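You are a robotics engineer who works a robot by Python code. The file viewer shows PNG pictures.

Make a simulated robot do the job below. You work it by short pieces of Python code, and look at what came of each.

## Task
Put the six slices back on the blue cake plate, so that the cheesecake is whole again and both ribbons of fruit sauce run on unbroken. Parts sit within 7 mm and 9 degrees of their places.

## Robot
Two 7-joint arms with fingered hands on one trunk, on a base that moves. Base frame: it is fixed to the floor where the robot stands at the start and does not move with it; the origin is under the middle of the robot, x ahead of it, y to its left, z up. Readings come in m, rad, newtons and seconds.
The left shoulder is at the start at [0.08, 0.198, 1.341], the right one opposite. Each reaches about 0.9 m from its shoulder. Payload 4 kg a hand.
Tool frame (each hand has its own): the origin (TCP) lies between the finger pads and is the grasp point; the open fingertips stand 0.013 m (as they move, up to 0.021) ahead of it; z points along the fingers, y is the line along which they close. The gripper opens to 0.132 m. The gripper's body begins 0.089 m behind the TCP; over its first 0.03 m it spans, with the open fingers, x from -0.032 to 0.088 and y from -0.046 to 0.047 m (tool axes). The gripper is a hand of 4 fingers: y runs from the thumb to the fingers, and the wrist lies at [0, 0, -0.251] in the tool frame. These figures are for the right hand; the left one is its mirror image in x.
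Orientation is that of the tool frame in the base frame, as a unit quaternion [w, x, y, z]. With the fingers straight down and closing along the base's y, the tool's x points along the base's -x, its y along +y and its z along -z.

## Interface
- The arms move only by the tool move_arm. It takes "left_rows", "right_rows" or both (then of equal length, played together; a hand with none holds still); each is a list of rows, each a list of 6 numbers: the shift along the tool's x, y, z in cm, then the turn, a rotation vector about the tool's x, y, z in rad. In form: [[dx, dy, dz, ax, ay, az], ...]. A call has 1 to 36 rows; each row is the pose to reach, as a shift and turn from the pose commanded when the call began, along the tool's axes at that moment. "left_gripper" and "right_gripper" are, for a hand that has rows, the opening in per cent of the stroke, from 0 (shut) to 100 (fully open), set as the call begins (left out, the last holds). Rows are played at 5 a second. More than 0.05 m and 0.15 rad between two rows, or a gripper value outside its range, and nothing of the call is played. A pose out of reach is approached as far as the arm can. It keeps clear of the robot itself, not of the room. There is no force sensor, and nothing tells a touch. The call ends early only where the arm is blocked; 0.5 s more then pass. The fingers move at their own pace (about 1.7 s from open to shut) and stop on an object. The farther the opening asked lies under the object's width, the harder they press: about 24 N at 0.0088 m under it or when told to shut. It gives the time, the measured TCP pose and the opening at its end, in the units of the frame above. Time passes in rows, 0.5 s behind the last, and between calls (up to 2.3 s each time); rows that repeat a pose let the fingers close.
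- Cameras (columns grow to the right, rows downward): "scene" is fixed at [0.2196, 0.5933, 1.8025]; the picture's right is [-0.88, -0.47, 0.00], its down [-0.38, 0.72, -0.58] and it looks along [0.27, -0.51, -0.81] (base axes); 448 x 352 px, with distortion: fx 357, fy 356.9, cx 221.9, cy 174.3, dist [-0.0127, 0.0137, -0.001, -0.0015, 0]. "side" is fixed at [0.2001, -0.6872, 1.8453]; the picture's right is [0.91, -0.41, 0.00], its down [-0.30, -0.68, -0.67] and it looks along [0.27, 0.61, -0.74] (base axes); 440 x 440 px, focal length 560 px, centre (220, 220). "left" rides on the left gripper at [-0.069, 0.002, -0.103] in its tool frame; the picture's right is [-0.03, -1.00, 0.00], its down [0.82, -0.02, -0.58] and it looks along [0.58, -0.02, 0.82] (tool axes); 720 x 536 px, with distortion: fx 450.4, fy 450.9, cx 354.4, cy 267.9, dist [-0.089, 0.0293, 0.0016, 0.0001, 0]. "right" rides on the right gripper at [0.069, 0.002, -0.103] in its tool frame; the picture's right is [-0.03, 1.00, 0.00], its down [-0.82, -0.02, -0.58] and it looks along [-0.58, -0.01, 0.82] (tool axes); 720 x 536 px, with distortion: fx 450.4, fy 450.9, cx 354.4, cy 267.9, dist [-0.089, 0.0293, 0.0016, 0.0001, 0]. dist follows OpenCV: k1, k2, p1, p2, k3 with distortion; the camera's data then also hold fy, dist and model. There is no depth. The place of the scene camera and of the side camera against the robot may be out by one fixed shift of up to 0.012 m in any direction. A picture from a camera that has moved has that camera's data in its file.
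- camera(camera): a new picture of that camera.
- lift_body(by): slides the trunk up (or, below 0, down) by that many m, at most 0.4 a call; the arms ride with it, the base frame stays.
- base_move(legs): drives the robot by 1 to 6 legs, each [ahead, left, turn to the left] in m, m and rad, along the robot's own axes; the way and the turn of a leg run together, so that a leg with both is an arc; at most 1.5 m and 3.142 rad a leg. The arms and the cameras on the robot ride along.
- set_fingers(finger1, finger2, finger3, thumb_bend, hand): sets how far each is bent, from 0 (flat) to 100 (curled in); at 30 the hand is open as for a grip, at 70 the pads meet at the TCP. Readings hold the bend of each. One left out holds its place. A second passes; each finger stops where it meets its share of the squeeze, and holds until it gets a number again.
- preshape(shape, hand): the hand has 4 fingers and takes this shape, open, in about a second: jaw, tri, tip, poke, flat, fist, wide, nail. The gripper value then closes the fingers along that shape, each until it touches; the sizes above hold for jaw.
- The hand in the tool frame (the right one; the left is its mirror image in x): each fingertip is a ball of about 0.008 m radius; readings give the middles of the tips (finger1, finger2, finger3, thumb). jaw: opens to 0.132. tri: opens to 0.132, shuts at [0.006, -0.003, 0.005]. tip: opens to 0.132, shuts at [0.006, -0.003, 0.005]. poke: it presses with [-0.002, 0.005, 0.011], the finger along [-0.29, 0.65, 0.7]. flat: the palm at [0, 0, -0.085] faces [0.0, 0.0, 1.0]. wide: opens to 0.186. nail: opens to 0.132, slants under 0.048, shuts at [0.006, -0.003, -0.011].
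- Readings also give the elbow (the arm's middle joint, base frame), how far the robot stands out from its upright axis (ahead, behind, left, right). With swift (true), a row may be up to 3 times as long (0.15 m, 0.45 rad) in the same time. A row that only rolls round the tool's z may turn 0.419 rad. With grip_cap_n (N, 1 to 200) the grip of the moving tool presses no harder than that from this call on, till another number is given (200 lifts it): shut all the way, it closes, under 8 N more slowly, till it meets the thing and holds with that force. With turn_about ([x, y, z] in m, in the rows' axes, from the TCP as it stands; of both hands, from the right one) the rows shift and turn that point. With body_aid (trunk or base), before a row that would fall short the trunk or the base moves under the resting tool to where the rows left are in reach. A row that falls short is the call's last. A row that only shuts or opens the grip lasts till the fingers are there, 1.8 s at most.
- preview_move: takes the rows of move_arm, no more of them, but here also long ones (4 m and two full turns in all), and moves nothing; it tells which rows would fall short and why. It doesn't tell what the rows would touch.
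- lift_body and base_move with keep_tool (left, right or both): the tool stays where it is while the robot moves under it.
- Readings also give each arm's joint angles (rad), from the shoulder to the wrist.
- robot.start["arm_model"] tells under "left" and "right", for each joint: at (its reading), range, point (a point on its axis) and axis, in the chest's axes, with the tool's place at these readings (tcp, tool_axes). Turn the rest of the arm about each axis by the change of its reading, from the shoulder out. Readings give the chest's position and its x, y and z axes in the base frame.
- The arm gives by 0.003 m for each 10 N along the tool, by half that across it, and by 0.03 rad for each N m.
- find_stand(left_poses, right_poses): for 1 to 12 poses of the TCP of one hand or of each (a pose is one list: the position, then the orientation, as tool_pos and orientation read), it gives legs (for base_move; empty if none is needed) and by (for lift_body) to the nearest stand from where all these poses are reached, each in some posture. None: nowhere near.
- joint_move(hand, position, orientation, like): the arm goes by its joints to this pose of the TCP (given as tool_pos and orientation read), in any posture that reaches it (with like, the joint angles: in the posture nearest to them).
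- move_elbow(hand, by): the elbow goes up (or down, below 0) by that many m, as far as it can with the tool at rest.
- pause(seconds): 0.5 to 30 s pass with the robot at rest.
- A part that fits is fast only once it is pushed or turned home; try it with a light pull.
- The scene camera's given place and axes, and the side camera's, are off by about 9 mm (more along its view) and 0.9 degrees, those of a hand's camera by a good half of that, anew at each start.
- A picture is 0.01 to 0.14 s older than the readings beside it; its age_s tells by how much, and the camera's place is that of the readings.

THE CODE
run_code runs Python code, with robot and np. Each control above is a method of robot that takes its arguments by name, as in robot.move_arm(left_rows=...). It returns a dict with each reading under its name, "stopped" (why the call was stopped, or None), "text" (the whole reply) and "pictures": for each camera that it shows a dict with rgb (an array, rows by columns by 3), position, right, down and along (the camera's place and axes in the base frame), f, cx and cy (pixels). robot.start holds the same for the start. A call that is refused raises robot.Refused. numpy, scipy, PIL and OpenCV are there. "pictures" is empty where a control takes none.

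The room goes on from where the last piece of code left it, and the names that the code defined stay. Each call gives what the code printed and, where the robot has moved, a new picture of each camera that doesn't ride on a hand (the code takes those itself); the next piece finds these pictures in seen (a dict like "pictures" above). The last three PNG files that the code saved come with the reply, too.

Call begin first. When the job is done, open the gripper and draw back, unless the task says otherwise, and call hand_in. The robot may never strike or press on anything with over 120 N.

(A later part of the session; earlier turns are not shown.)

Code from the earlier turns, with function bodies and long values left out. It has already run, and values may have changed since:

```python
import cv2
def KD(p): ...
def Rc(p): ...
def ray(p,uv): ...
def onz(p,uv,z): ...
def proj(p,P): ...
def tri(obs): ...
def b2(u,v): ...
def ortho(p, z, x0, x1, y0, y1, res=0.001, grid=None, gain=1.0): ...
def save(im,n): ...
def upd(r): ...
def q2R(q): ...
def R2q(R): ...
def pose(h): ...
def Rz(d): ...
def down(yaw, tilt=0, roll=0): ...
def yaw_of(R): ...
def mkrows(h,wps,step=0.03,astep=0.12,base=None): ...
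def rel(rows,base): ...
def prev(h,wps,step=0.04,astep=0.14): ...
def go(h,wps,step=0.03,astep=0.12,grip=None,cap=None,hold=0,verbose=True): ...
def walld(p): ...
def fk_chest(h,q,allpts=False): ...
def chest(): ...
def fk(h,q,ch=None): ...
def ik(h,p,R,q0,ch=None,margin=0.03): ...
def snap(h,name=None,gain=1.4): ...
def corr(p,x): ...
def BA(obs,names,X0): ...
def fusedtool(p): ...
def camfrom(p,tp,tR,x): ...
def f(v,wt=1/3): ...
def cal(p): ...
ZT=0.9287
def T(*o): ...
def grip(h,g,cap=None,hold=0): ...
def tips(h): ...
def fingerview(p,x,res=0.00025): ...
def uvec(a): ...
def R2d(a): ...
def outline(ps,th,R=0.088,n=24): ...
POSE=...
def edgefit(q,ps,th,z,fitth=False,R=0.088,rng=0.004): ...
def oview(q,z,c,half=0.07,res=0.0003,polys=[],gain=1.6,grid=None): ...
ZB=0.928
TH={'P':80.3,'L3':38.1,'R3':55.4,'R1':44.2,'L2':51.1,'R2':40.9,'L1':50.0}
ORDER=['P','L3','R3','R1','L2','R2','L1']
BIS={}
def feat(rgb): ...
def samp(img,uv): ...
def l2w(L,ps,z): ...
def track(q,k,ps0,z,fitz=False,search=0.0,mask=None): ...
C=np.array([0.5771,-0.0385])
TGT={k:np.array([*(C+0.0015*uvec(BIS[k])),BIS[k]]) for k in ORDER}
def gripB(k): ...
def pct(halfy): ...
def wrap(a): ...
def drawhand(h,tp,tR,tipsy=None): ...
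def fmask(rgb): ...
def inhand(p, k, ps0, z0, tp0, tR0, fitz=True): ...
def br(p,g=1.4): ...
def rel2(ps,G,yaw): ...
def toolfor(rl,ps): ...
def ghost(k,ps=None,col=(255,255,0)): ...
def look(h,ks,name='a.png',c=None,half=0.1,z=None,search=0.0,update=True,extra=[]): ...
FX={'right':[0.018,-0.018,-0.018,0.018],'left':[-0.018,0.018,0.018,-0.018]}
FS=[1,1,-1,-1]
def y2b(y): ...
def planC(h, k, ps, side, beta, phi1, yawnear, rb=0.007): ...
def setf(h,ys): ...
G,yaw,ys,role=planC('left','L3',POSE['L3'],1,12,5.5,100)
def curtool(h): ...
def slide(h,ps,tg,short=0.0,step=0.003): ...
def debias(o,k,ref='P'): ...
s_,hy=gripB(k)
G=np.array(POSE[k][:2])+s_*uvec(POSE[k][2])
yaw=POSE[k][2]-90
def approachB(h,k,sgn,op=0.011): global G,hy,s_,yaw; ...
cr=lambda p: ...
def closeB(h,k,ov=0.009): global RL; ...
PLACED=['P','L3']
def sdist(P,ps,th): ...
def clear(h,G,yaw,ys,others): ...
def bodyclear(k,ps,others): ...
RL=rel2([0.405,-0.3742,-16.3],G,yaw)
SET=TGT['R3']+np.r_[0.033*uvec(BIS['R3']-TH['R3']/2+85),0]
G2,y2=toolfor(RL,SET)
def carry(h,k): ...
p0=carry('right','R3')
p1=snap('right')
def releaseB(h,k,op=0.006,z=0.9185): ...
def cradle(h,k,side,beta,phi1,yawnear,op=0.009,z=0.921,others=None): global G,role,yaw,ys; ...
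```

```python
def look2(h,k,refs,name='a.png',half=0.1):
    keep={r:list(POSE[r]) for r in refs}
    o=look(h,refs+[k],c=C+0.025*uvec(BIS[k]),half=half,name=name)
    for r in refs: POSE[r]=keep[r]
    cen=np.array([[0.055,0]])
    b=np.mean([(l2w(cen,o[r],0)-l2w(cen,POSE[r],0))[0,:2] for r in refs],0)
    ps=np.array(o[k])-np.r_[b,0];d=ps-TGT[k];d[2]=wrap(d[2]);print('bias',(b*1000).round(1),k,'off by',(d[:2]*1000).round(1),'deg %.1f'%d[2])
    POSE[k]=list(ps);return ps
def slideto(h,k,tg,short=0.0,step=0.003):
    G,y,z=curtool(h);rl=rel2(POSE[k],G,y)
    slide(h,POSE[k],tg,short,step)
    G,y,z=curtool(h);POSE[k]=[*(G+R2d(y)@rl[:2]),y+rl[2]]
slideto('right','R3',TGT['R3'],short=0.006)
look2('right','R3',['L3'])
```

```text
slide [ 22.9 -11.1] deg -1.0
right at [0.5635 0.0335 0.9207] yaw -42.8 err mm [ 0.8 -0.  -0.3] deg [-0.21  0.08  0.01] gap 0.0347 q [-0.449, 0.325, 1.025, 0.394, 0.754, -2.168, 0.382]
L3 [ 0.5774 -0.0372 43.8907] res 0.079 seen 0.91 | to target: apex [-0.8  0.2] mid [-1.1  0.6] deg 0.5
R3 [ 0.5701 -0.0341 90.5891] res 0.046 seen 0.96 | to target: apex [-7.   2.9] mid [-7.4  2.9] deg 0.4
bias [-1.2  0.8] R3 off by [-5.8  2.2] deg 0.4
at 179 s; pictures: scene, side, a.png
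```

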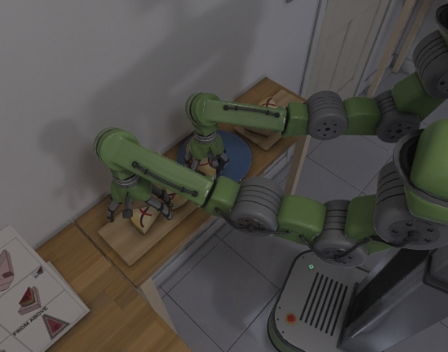

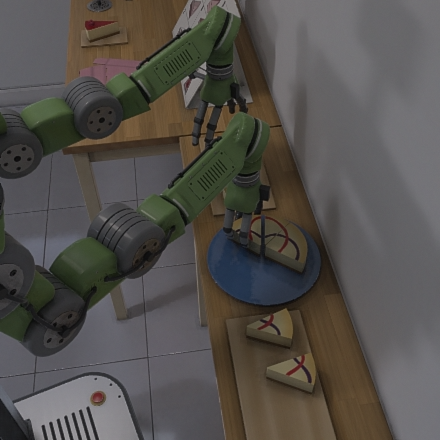

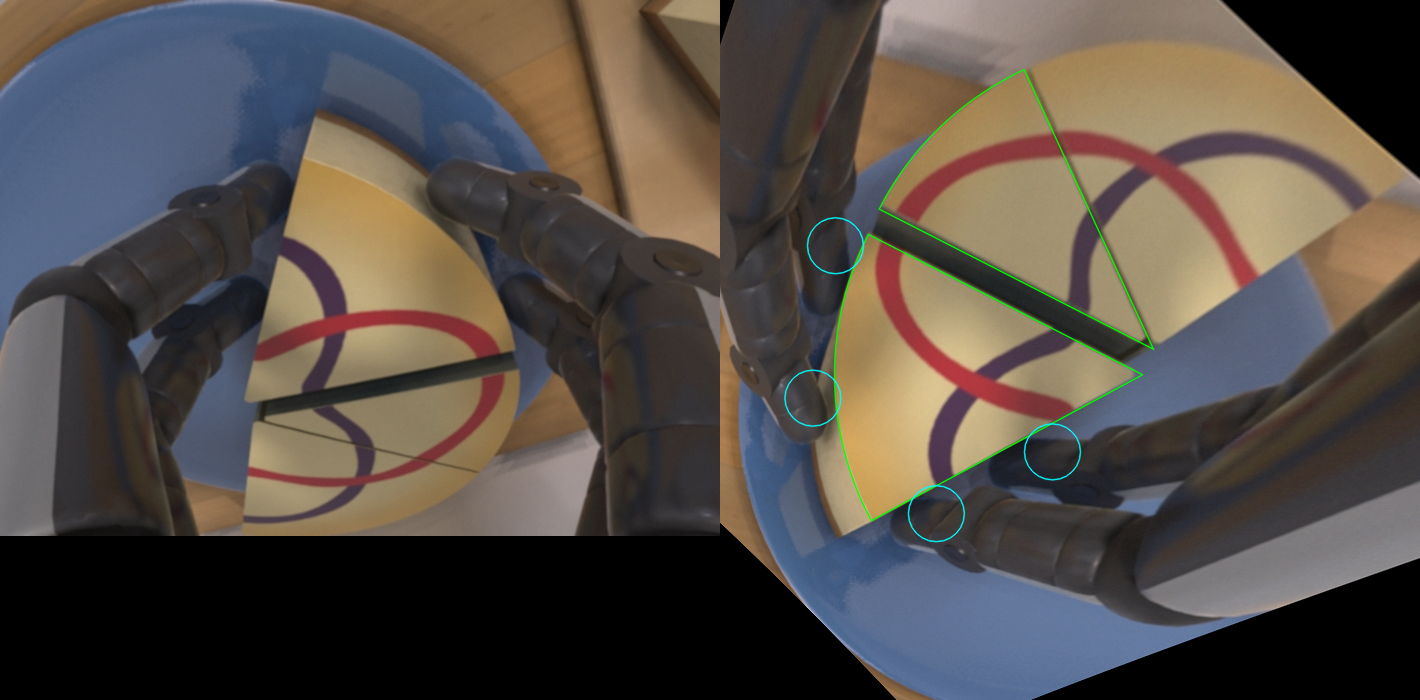

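```python
slideto('right','R3',TGT['R3'],step=0.002)
look2('right','R3',['L3'],name='a.png')
def finish(h,k,op=0.009):
    setf(h,ys+op);G,y,z=curtool(h)
    go(h,[([*G,0.975],down(y))],step=0.008)
    go(h,[([*(C+[-0.005,0]),0.985],down(y))],grip=100,hold=3)
    if k not in PLACED: PLACED.append(k)
    return survey(h,'b.png')
def survey(h,name):
    o=look(h,PLACED,c=C,half=0.13,name=name,update=False)
    for k in PLACED[1:]:
        POSE[k]=list(debias(o,k));d=np.array(POSE[k])-TGT[k];print(k,(d[:2]*1000).round(1),round(wrap(d[2]),1))
d=np.array(POSE['R3'])-TGT['R3']
if np.linalg.norm(d[:2])<0.0015: finish('right','R3')
```

```text
slide [ 6.3 -2.1] deg -0.4
right at [0.57   0.0311 0.9204] yaw -42.8 err mm [ 0.9 -0.3 -0.6] deg [-0.21  0.08  0.45] gap 0.0347 q [-0.438, 0.351, 1.0, 0.386, 0.749, -2.159, 0.368]
L3 [ 0.5776 -0.0356 43.2219] res 0.081 seen 0.98 | to target: apex [-0.5  1.9] mid [-0.4  1.8] deg -0.2
R3 [ 0.5768 -0.0351 90.4264] res 0.047 seen 0.97 | to target: apex [-0.3  1.9] mid [-0.5  1.9] deg 0.3
bias [-0.5  2. ] R3 off by [ 0.2 -0. ] deg 0.3
tips [[18.3, 31.5, 5.2], [-18.6, 53.6, 4.9], [-18.8, -50.0, 5.3], [17.6, -35.5, 4.8]] [56.0, 42.0, 45.0, 53.0] None
right at [0.5688 0.0314 0.9759] yaw -43.3 err mm [-0.3 -0.   0.9] deg [-0.11  0.04 -0.06] gap 0.0521 q [-0.44, 0.377, 1.133, 0.311, 0.833, -2.29, 0.459]
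right at [ 0.5731 -0.038   0.9852] yaw -43.3 err mm [1.  0.5 0.2] deg [-0.11  0.04 -0.06] gap 0.1316 q [-0.314, 0.25, 1.281, 0.333, 0.885, -2.368, 0.387]
P [  0.579   -0.0374 -15.9149] res 0.034 seen 0.99 | to target: apex [0.4 1.5] mid [0.4 1.4] deg -0.1
L3 [ 0.5786 -0.0364 43.2889] res 0.034 seen 1.00 | to target: apex [0.4 1.1] mid [0.4 1. ] deg -0.1
R3 [ 0.5773 -0.0358 90.6059] res 0.043 seen 0.83 | to target: apex [0.2 1.2] mid [-0.2  1.2] deg 0.5
L3 [ 0.  -0.4] -0.1
R3 [-0.1 -0.3] 0.5
at 185 s; pictures: scene, side, a.png, b.png
```

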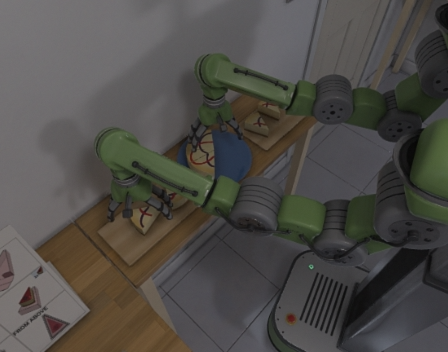

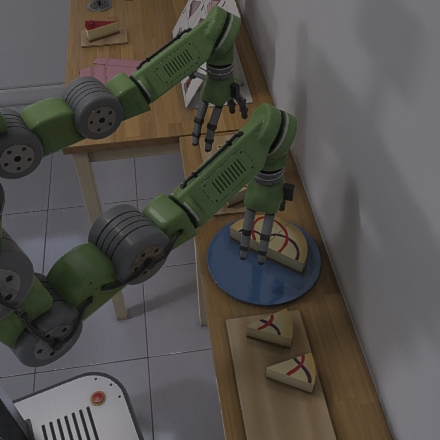

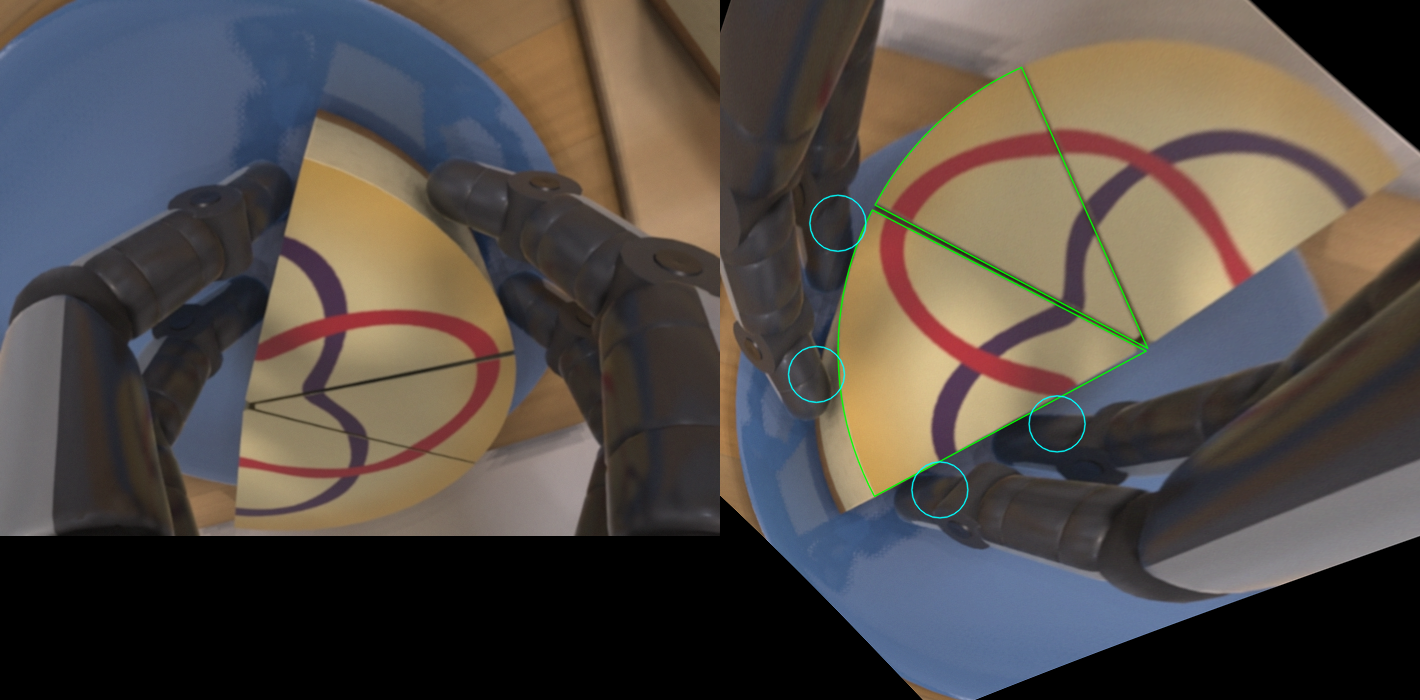

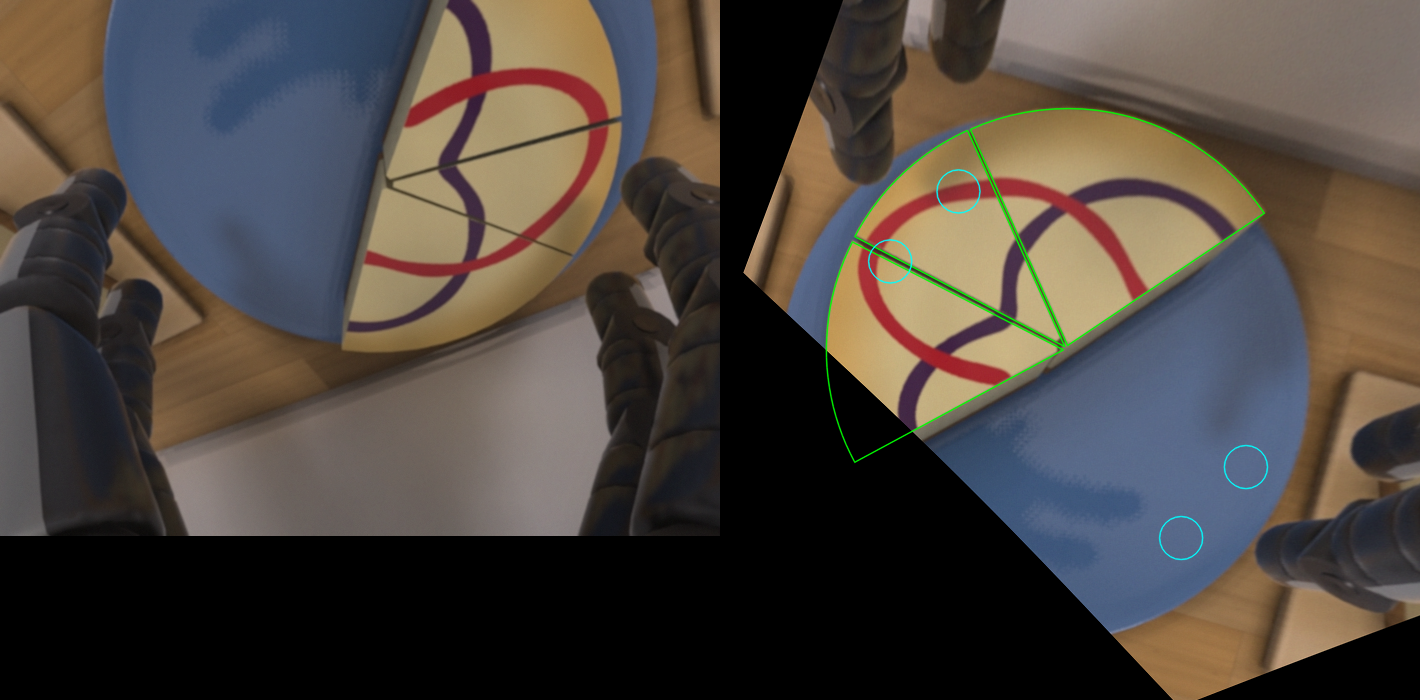

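```python
go('right',[([0.53,-0.2,0.99],down(-100))])
approachB('right','R1',-1);print(tips('right').round(1).tolist(),clear('right',G,yaw,[hy+0.011]*4,['R2','P']))
```

```text
right at [ 0.53   -0.1999  0.9915] yaw -100.1 err mm [0.  0.1 1.5] deg [-0.07  0.09 -0.07] gap 0.1317 q [0.005, -0.136, 1.688, 0.326, 0.909, -2.402, 1.082]
right at [ 0.5117 -0.2185  0.9626] yaw -109.7 err mm [ 0.1 -0.6  0.6] deg [-0.03 -0.16  0.2 ] gap 0.0874 q [0.049, -0.276, 1.635, 0.518, 0.902, -2.388, 1.197]
R1 [  0.4558  -0.1989 -19.8996] res 0.034 seen 1.00 | to target: apex [-120.1 -161.3] mid [ -24.6 -216.4] deg -159.8
right at [ 0.512  -0.2192  0.9193] yaw -109.7 err mm [ 0.7 -0.6  0.3] deg [ 0.04 -0.25  0.2 ] gap 0.0773 q [0.051, -0.286, 1.52, 0.572, 0.817, -2.262, 1.108]
R1 [  0.4562  -0.1988 -19.8353] res 0.046 seen 0.99 | to target: apex [-119.7 -161.3] mid [ -24.2 -216.3] deg -159.8
[[17.5, 47.3, 5.2], [-18.0, 46.4, 5.0], [-17.7, -46.8, 5.4], [18.8, -47.2, 5.1]] [71.5 35.7 60.4 95.2]
at 191 s; pictures: scene, side, a.png, b.png
```

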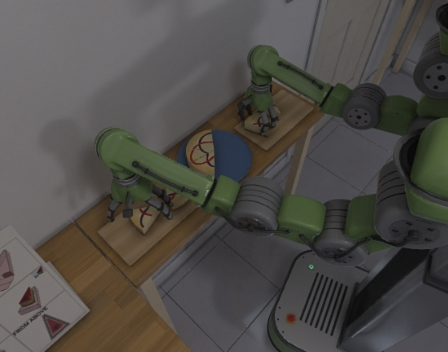

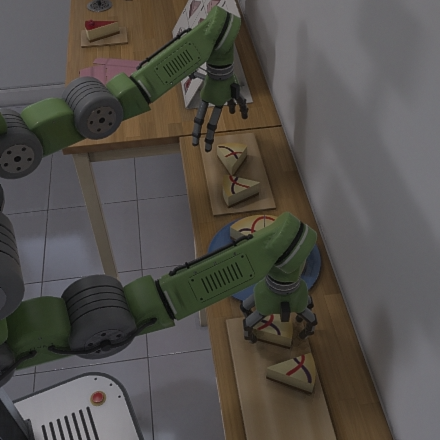

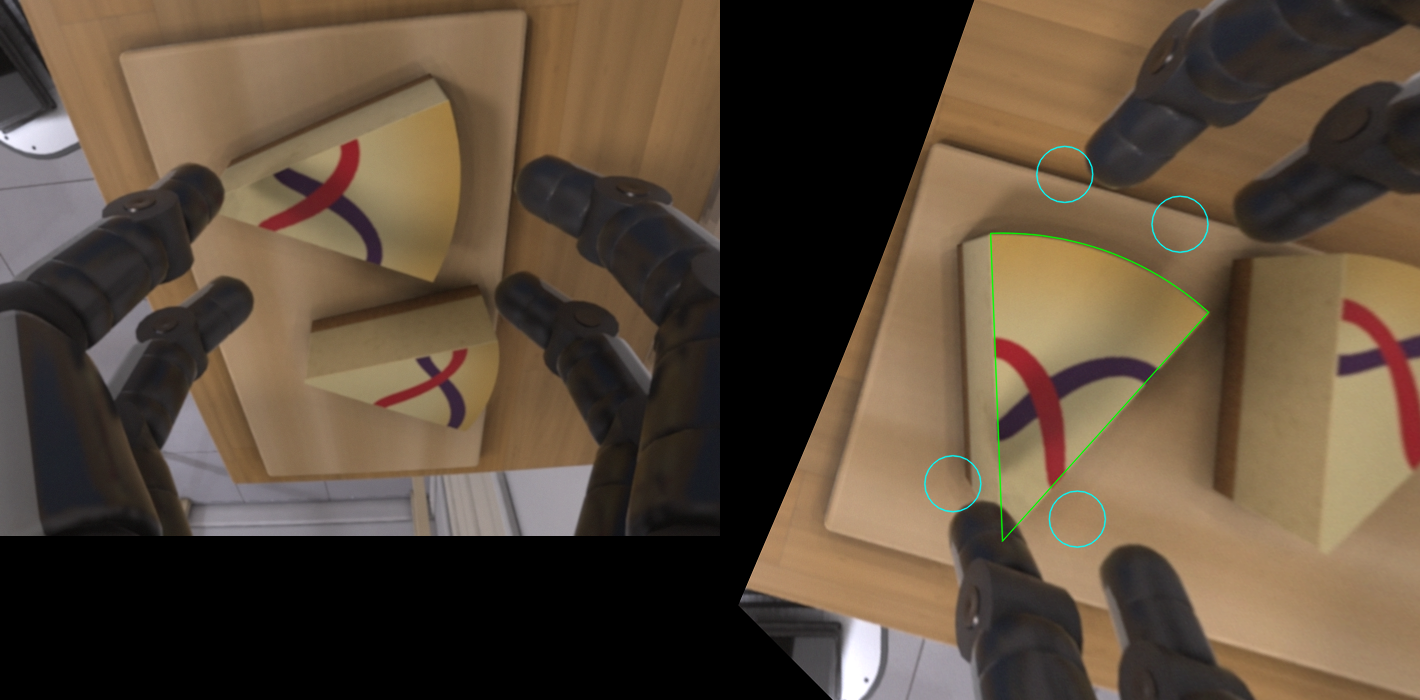

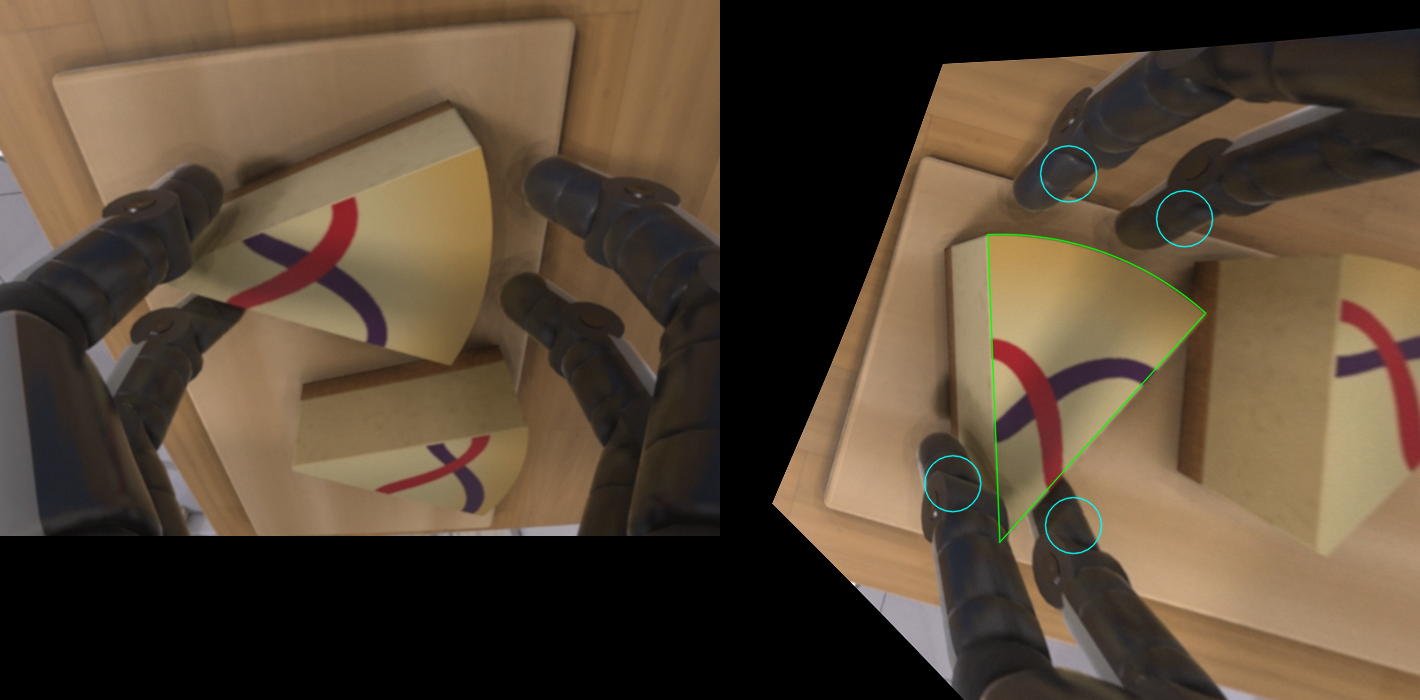

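```python
closeB('right','R1')
SET=TGT['R1']+np.r_[0.032*uvec(BIS['R1']-TH['R1']/2+80),0]
G2,y2=toolfor(RL,SET);print(G2,y2,clear('right',G2,y2,[hy+0.007]*4,PLACED+['L1']),bodyclear('R1',SET,PLACED))
print(prev('right',[([*G,0.98],down(yaw)),([*G2,0.98],down(y2)),([*G2,0.919],down(y2))]))
```

```text
closed [ 28.9  29.1 -29.2 -30.3] cmd 26.76902988961976
right at [ 0.5116 -0.2186  0.931 ] yaw -109.7 err mm [ 0.3 -0.   0. ] deg [ 0.04 -0.25  0.2 ] gap 0.0442 q [0.051, -0.288, 1.555, 0.559, 0.838, -2.293, 1.129]
[ 27.5  29.1 -29.2 -30.3]
[ 27.5  26.9 -29.2 -30.3]
(array([  0.455 ,  -0.1994, -19.4301]), np.float64(0.928), np.float64(0.07064809021222786), np.float64(0.9349615078311654))
(array([  0.455 ,  -0.1993, -19.5303]), np.float64(0.928), np.float64(0.07373552931316199), np.float64(0.9102734271303424))
(array([  0.455 ,  -0.1993, -19.5548]), np.float64(0.928), np.float64(0.073915404294058), np.float64(0.9126625962304221))
[ 0.4995 -0.0096] 49.60502606900425 [79.1 48.7  7.1 40.6] {'P': 34.2, 'L3': 34.1, 'R3': 31.8}
every row is in reach
right fingertips at the last pose, as now bent (base frame): [[0.467, -0.005, 0.914], [0.49, 0.022, 0.914], [0.533, -0.015, 0.914], [0.51, -0.044, 0.914]]
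at 202 s; pictures: scene, side, a.png
```

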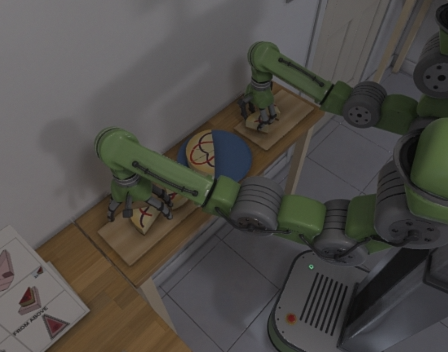

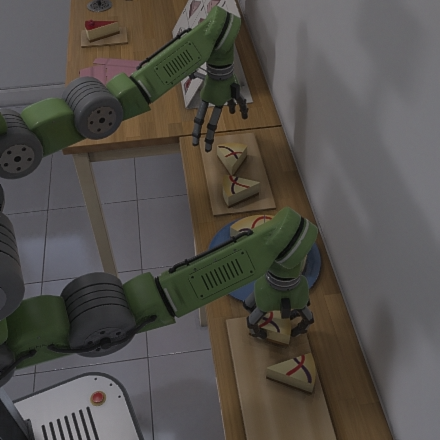

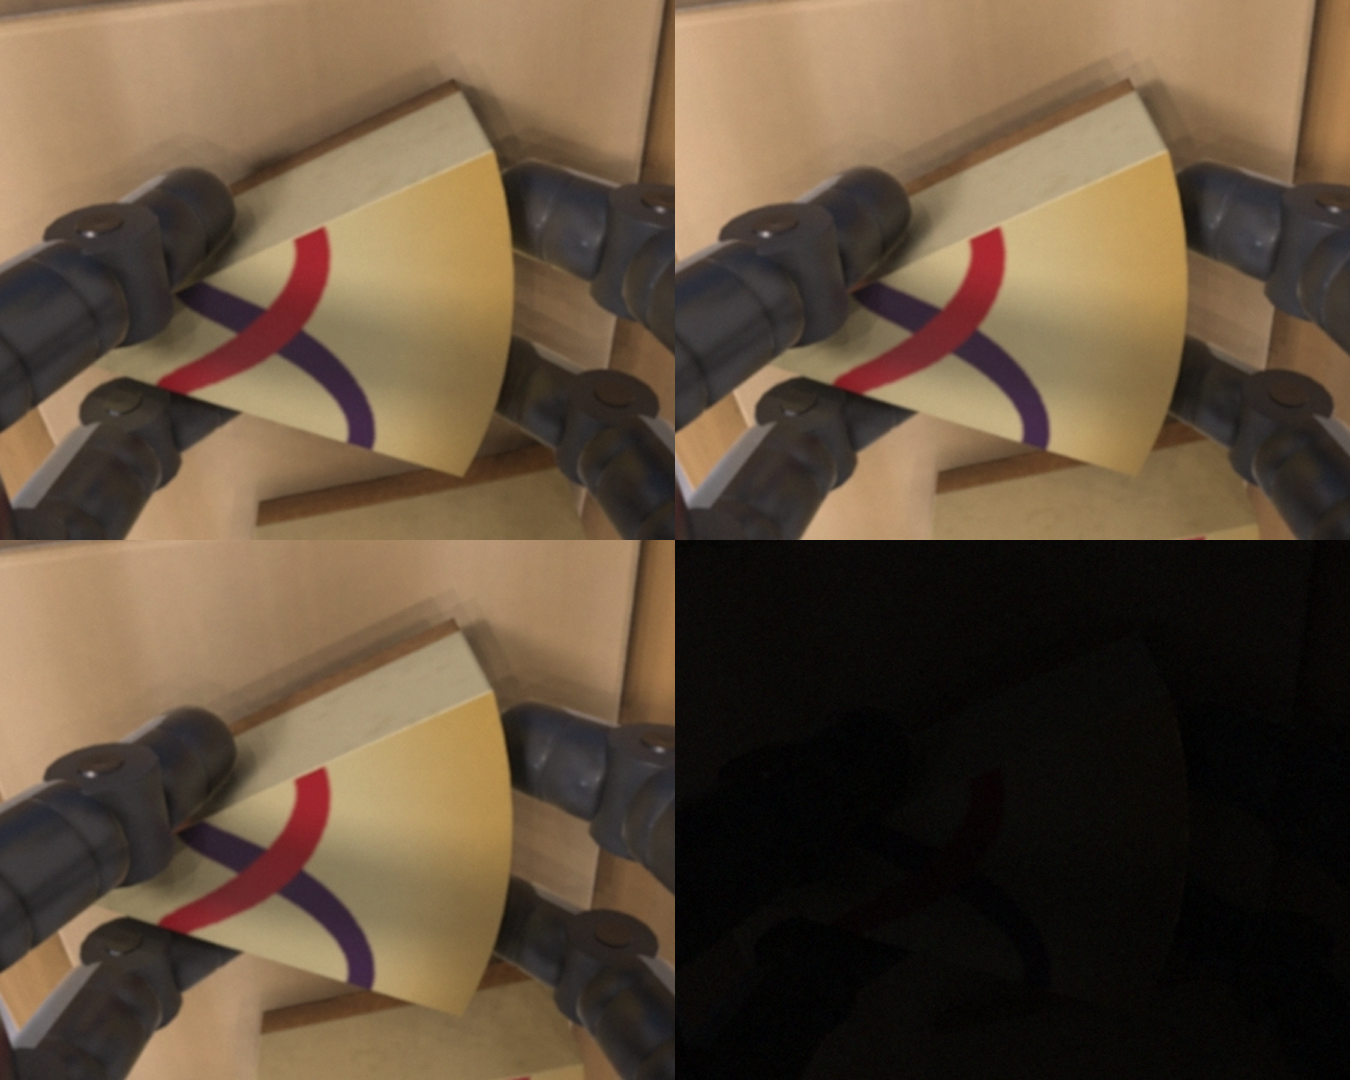

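```python
p0=carry('right','R1')
go('right',[([*G2,0.94],down(y2))],step=0.008)
releaseB('right','R1',op=0.007)
```

```text
right at [ 0.5113 -0.2197  0.9795] yaw -109.7 err mm [-0.  -1.1 -0.5] deg [ 0.04 -0.25  0.2 ] gap 0.0441 q [0.051, -0.269, 1.689, 0.485, 0.937, -2.435, 1.229]
right at [ 0.4993 -0.0099  0.9802] yaw 49.4 err mm [-0.2 -0.3  0.2] deg [-0.06 -0.15 -0.21] gap 0.044 q [-0.424, -0.059, 1.323, 0.714, 1.059, -2.599, -0.948]
[ 27.5  26.9 -28.3 -30.3] (array([  0.4551,  -0.1987, -19.9763]), np.float64(0.928), np.float64(0.07453203398260054), np.float64(0.8869126625962305))
right at [ 0.5004 -0.0095  0.9406] yaw 49.4 err mm [0.9 0.1 0.6] deg [-0.06 -0.15 -0.21] gap 0.044 q [-0.424, -0.061, 1.187, 0.794, 0.963, -2.477, -1.044]
right at [ 0.4981 -0.0104  0.9239] yaw 49.4 err mm [-1.4 -0.8 -0.1] deg [-0.06 -0.15 -0.21] gap 0.044 q [-0.424, -0.065, 1.14, 0.822, 0.927, -2.426, -1.082]
right at [ 0.4986 -0.0094  0.9191] yaw 49.4 err mm [-0.9  0.2  0.6] deg [-0.06 -0.15 -0.21] gap 0.044 q [-0.424, -0.059, 1.119, 0.826, 0.911, -2.407, -1.094]
[ 42.5  43.2 -43.5 -42.6]
right at [ 0.4983 -0.0104  0.925 ] yaw 49.4 err mm [-1.2 -0.8  0.5] deg [-0.06 -0.15 -0.21] gap 0.0697 q [-0.424, -0.059, 1.14, 0.815, 0.925, -2.426, -1.08]
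(array([  0.5428,  -0.0484, 139.1633]), np.float64(0.9287), np.float64(0.08166378032862348), np.float64(0.8553225378285108))
(array([  0.5485,  -0.0534, 139.9608]), np.float64(0.9287), np.float64(0.04573478570899996), np.float64(0.8967348022298912))
(array([  0.5482,  -0.0531, 140.1566]), np.float64(0.9287), np.float64(0.03703516755745205), np.float64(0.9062914786302098))
at 222 s; pictures: scene, side, a.png
```

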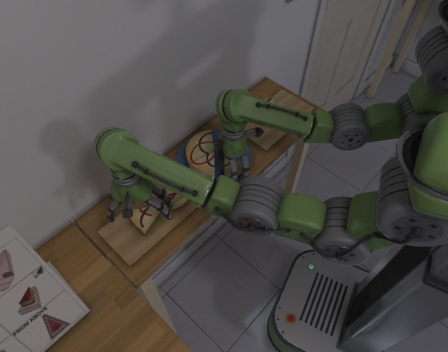

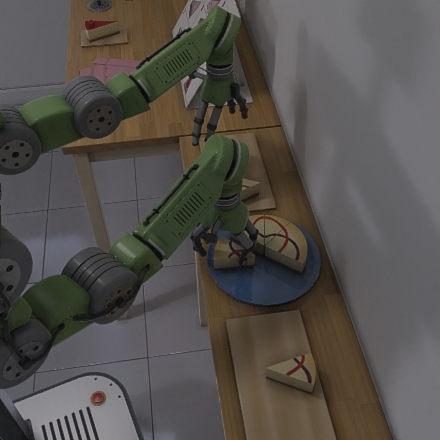

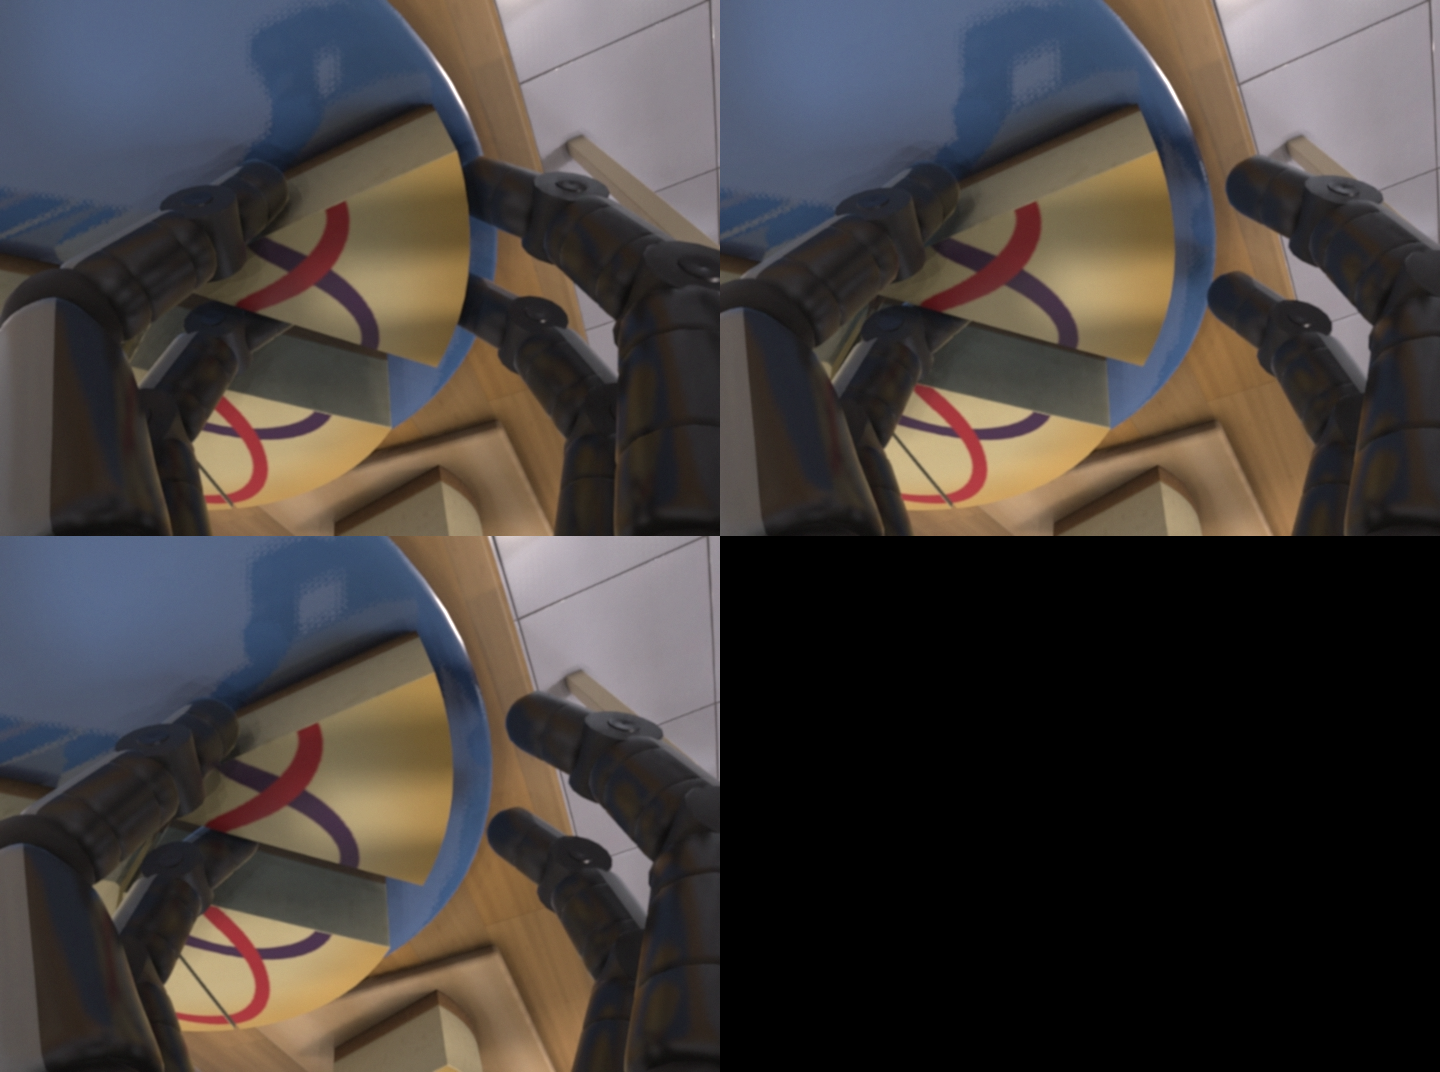

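```python
POSE['R1']=[0.5486,-0.0531,140.1]
go('right',[([*G2,0.962],down(y2))],step=0.008,cap=200)
cradle('right','R1',1,13,5.5,15)
```

```text
right at [ 0.5    -0.0107  0.9615] yaw 49.4 err mm [ 0.5 -1.1 -0.5] deg [-0.16 -0.2  -0.21] gap 0.0697 q [-0.422, -0.065, 1.271, 0.744, 1.011, -2.538, -0.998]
G [ 0.4889 -0.0164] yaw 15.0 phi,t [(np.float64(5.5), np.float64(31.4)), (np.float64(31.1), np.float64(74.2))] tips [17.3 39.2 39.8 16.6] ['rim2', 'rim1', 'face1', 'face2']
right at [ 0.4884 -0.017   0.9616] yaw 14.9 err mm [-0.5 -0.6 -0.4] deg [-0.31 -0.27 -0.07] gap 0.0697 q [-0.421, -0.166, 1.429, 0.648, 0.942, -2.452, -0.463]
tips [[18.6, 28.2, 6.0], [-18.4, 49.2, 5.1], [-18.6, -48.8, 5.6], [18.6, -25.7, 5.0]] [58.0, 45.0, 45.0, 59.0] None
P [  0.5754  -0.0388 -15.8656] res 0.059 seen 0.86 | to target: apex [-3.2  0.1] mid [-3.2  0. ] deg -0.1
R1 [  0.5484  -0.0522 140.7819] res 0.034 seen 0.98 | to target: apex [-27.5 -14.7] mid [-28.  -15.3] deg 0.8
G [ 0.4883 -0.0162] yaw 15.7 phi,t [(np.float64(5.5), np.float64(31.4)), (np.float64(31.1), np.float64(74.2))] tips [17.3 39.2 39.8 16.6] ['rim2', 'rim1', 'face1', 'face2']
clear now [68.9 34.4 52.6 82.7] at end [37.2  5.8 20.4 50. ] tips [[18.6, 28.2, 6.0], [-18.4, 49.2, 5.1], [-18.6, -48.8, 5.6], [18.6, -25.7, 5.0]]
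right at [ 0.4895 -0.0153  0.9205] yaw 15.6 err mm [ 1.2  0.9 -0.5] deg [-0.32 -0.16 -0.05] gap 0.0392 q [-0.422, -0.162, 1.309, 0.709, 0.871, -2.353, -0.545]
tips [[18.3, 17.6, 6.3], [-17.9, 41.8, 5.7], [-18.0, -40.3, 6.0], [18.9, -18.3, 5.0]] [64.0, 50.0, 50.0, 64.0] None
P [  0.5737  -0.0383 -15.7857] res 0.101 seen 0.50 | to target: apex [-4.9  0.6] mid [-4.9  0.6] deg 0.0
R1 [  0.5481  -0.0519 140.9665] res 0.074 seen 0.94 | to target: apex [-27.8 -14.3] mid [-28.5 -15.1] deg 1.0
at 230 s; pictures: scene, side, a.png, b.png
```

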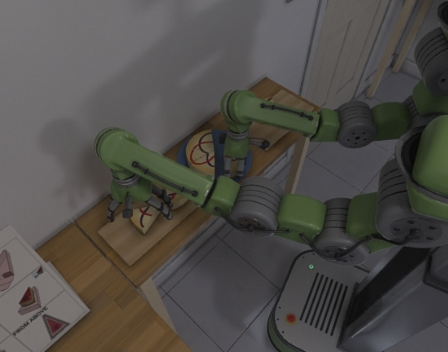

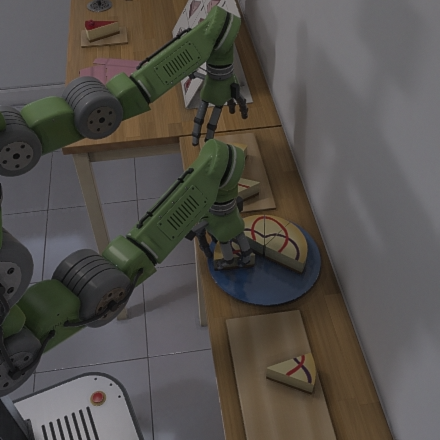

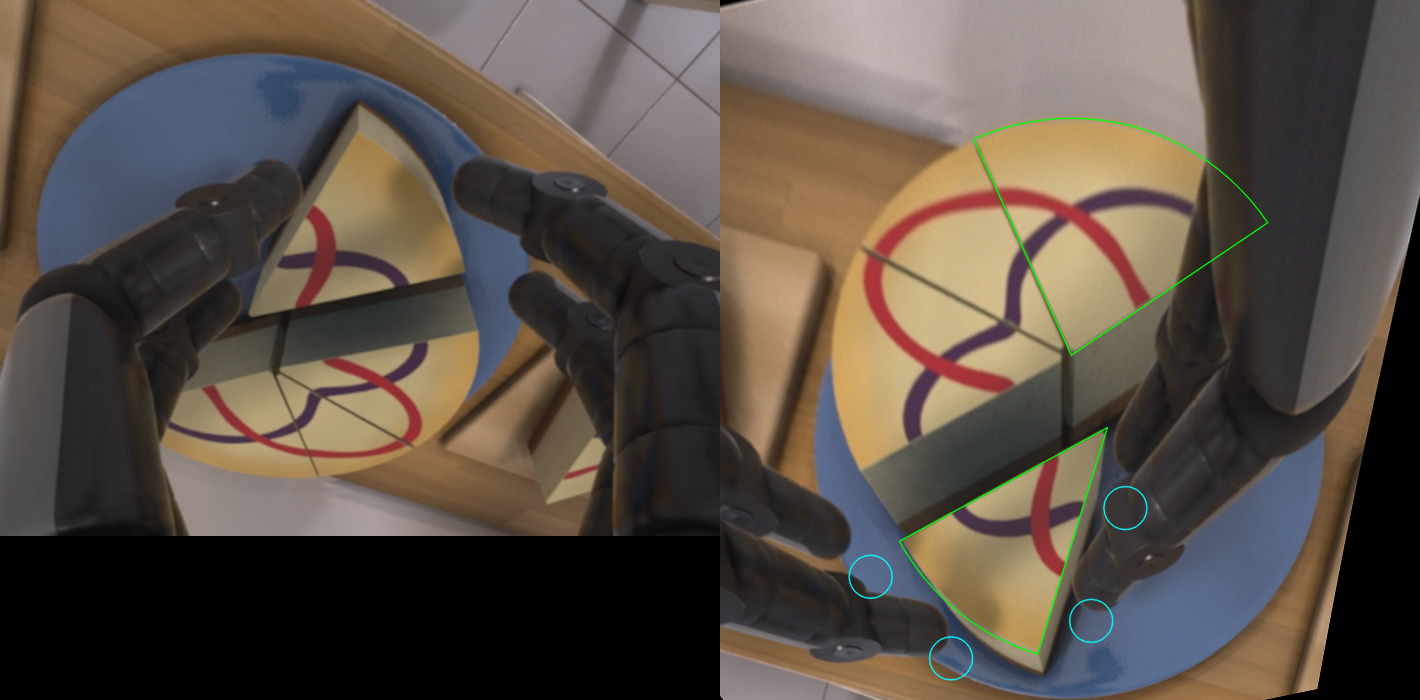

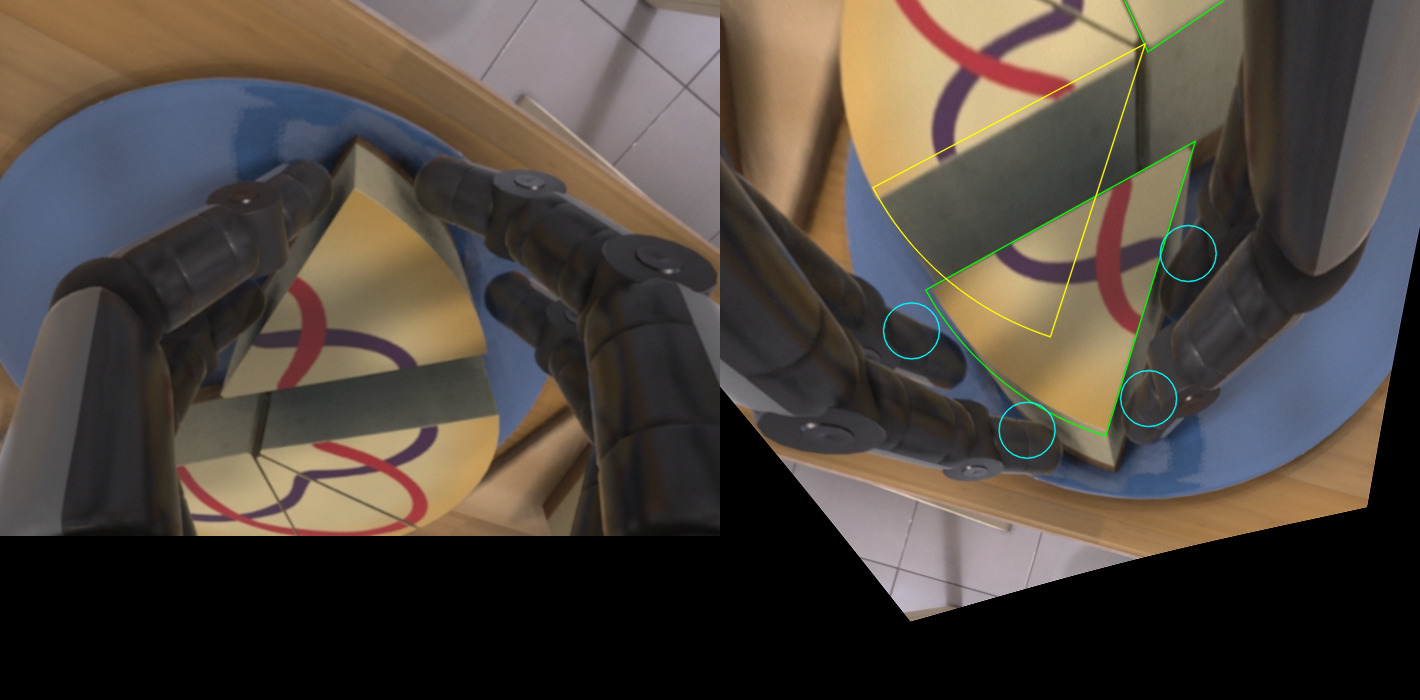

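```python
slideto('right','R1',TGT['R1'],short=0.008)
look2('right','R1',['R3'])
```

```text
slide [21.4 11.6] deg -1.0
right at [ 0.51   -0.0053  0.9219] yaw 14.9 err mm [ 0.2 -0.7  0.9] deg [-0.36  0.07  0.28] gap 0.0207 q [-0.426, -0.031, 1.229, 0.637, 0.848, -2.32, -0.555]
R3 [ 0.5762 -0.0363 90.4967] res 0.044 seen 0.97 | to target: apex [-0.8  0.7] mid [-1.2  0.7] deg 0.3
R1 [  0.5686  -0.0401 140.8595] res 0.065 seen 0.97 | to target: apex [-7.3 -2.6] mid [-7.9 -3.2] deg 0.9
bias [-0.6  1. ] R1 off by [-6.7 -3.6] deg 0.9
at 233 s; pictures: scene, side, a.png
```

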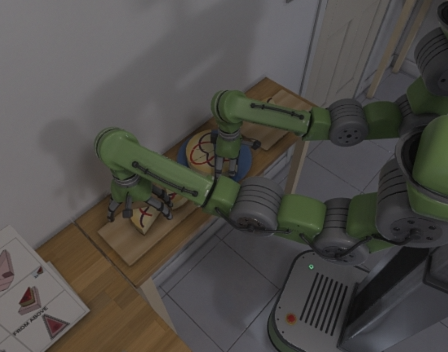

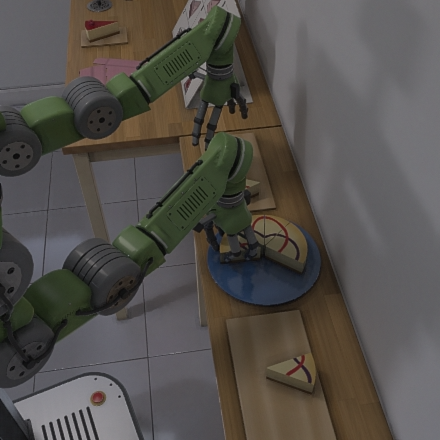

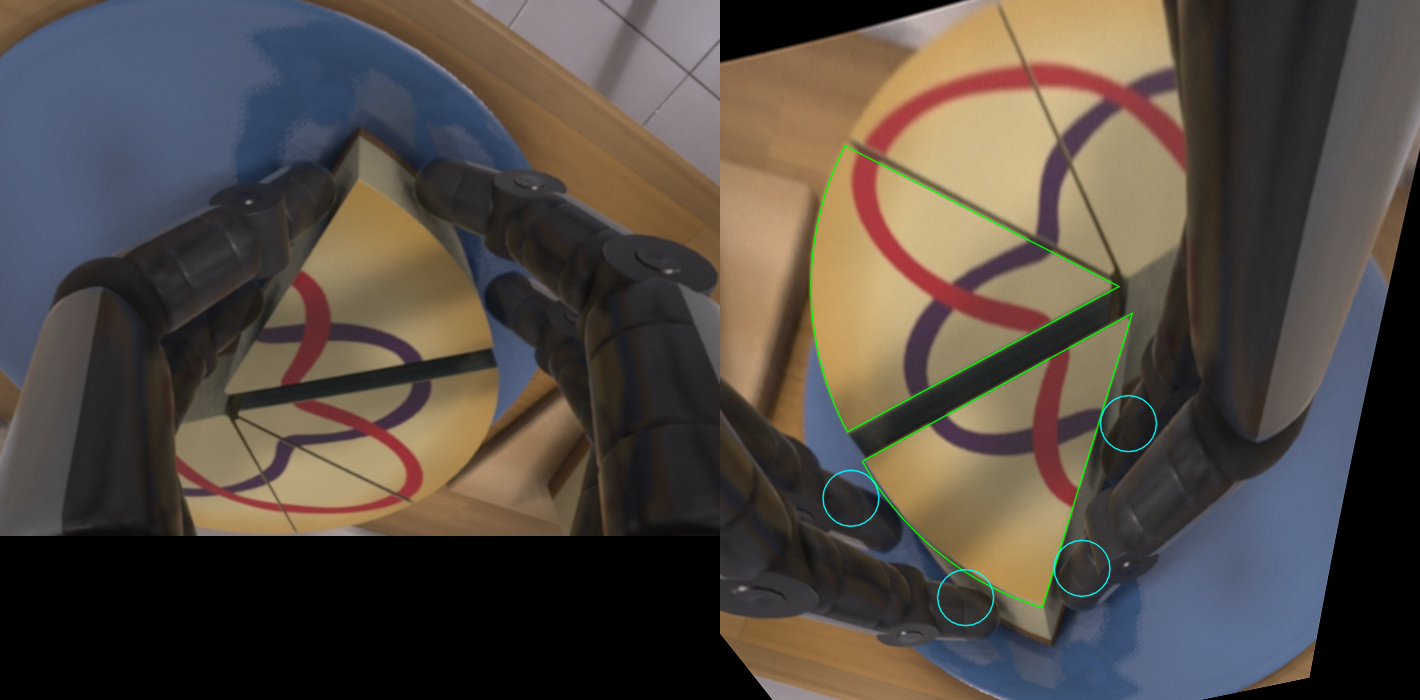

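```python
TGT['R1']=TGT['R1']+np.r_[0.0007*uvec(140),0.3]
slideto('right','R1',TGT['R1'],step=0.002)
look2('right','R1',['R3'],name='a.png')
d=np.array(POSE['R1'])-TGT['R1']
if np.linalg.norm(d[:2])<0.0015: finish('right','R1')
```

```text
slide [6.6 4.7] deg -0.6
right at [ 0.516  -0.0003  0.922 ] yaw 14.0 err mm [-0.3 -0.4  1. ] deg [-0.19 -0.37 -0.05] gap 0.0209 q [-0.429, 0.002, 1.206, 0.623, 0.834, -2.3, -0.546]
R3 [ 0.5765 -0.0367 90.596 ] res 0.058 seen 1.00 | to target: apex [-0.6  0.3] mid [-1.   0.3] deg 0.4
R1 [  0.5742  -0.0369 139.8557] res 0.067 seen 0.99 | to target: apex [-1.2  0.2] mid [-0.9  0.5] deg -0.4
bias [-0.4  0.6] R1 off by [-0.8 -0.4] deg -0.4
tips [[17.6, 27.8, 6.0], [-17.7, 49.0, 6.0], [-18.8, -49.3, 5.9], [18.5, -26.9, 5.2]] [58.0, 45.0, 45.0, 59.0] None
right at [ 0.5159 -0.0003  0.9755] yaw 14.0 err mm [-0.4 -0.4  0.5] deg [-0.19 -0.37 -0.05] gap 0.0395 q [-0.429, 0.014, 1.363, 0.534, 0.937, -2.447, -0.443]
right at [ 0.5717 -0.0398  0.9838] yaw 14.0 err mm [-0.4 -1.3 -1.2] deg [-0.21 -0.14 -0.03] gap 0.1307 q [-0.312, 0.246, 1.194, 0.452, 0.92, -2.419, -0.579]
P [  0.578   -0.039  -15.7628] res 0.026 seen 1.00 | to target: apex [-0.5 -0.1] mid [-0.5 -0.1] deg 0.0
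L3 [ 0.5776 -0.0381 43.39  ] res 0.052 seen 1.00 | to target: apex [-0.6 -0.6] mid [-0.6 -0.6] deg -0.0
R3 [ 0.5763 -0.0375 90.5711] res 0.031 seen 1.00 | to target: apex [-0.8 -0.5] mid [-1.2 -0.5] deg 0.4
R1 [  0.5741  -0.0376 139.7587] res 0.036 seen 0.94 | to target: apex [-1.4 -0.5] mid [-1.  -0.1] deg -0.5
L3 [-0.  -0.5] -0.0
R3 [-0.2 -0.4] 0.4
R1 [-0.8 -0.4] -0.5
at 239 s; pictures: scene, side, a.png, b.png
```

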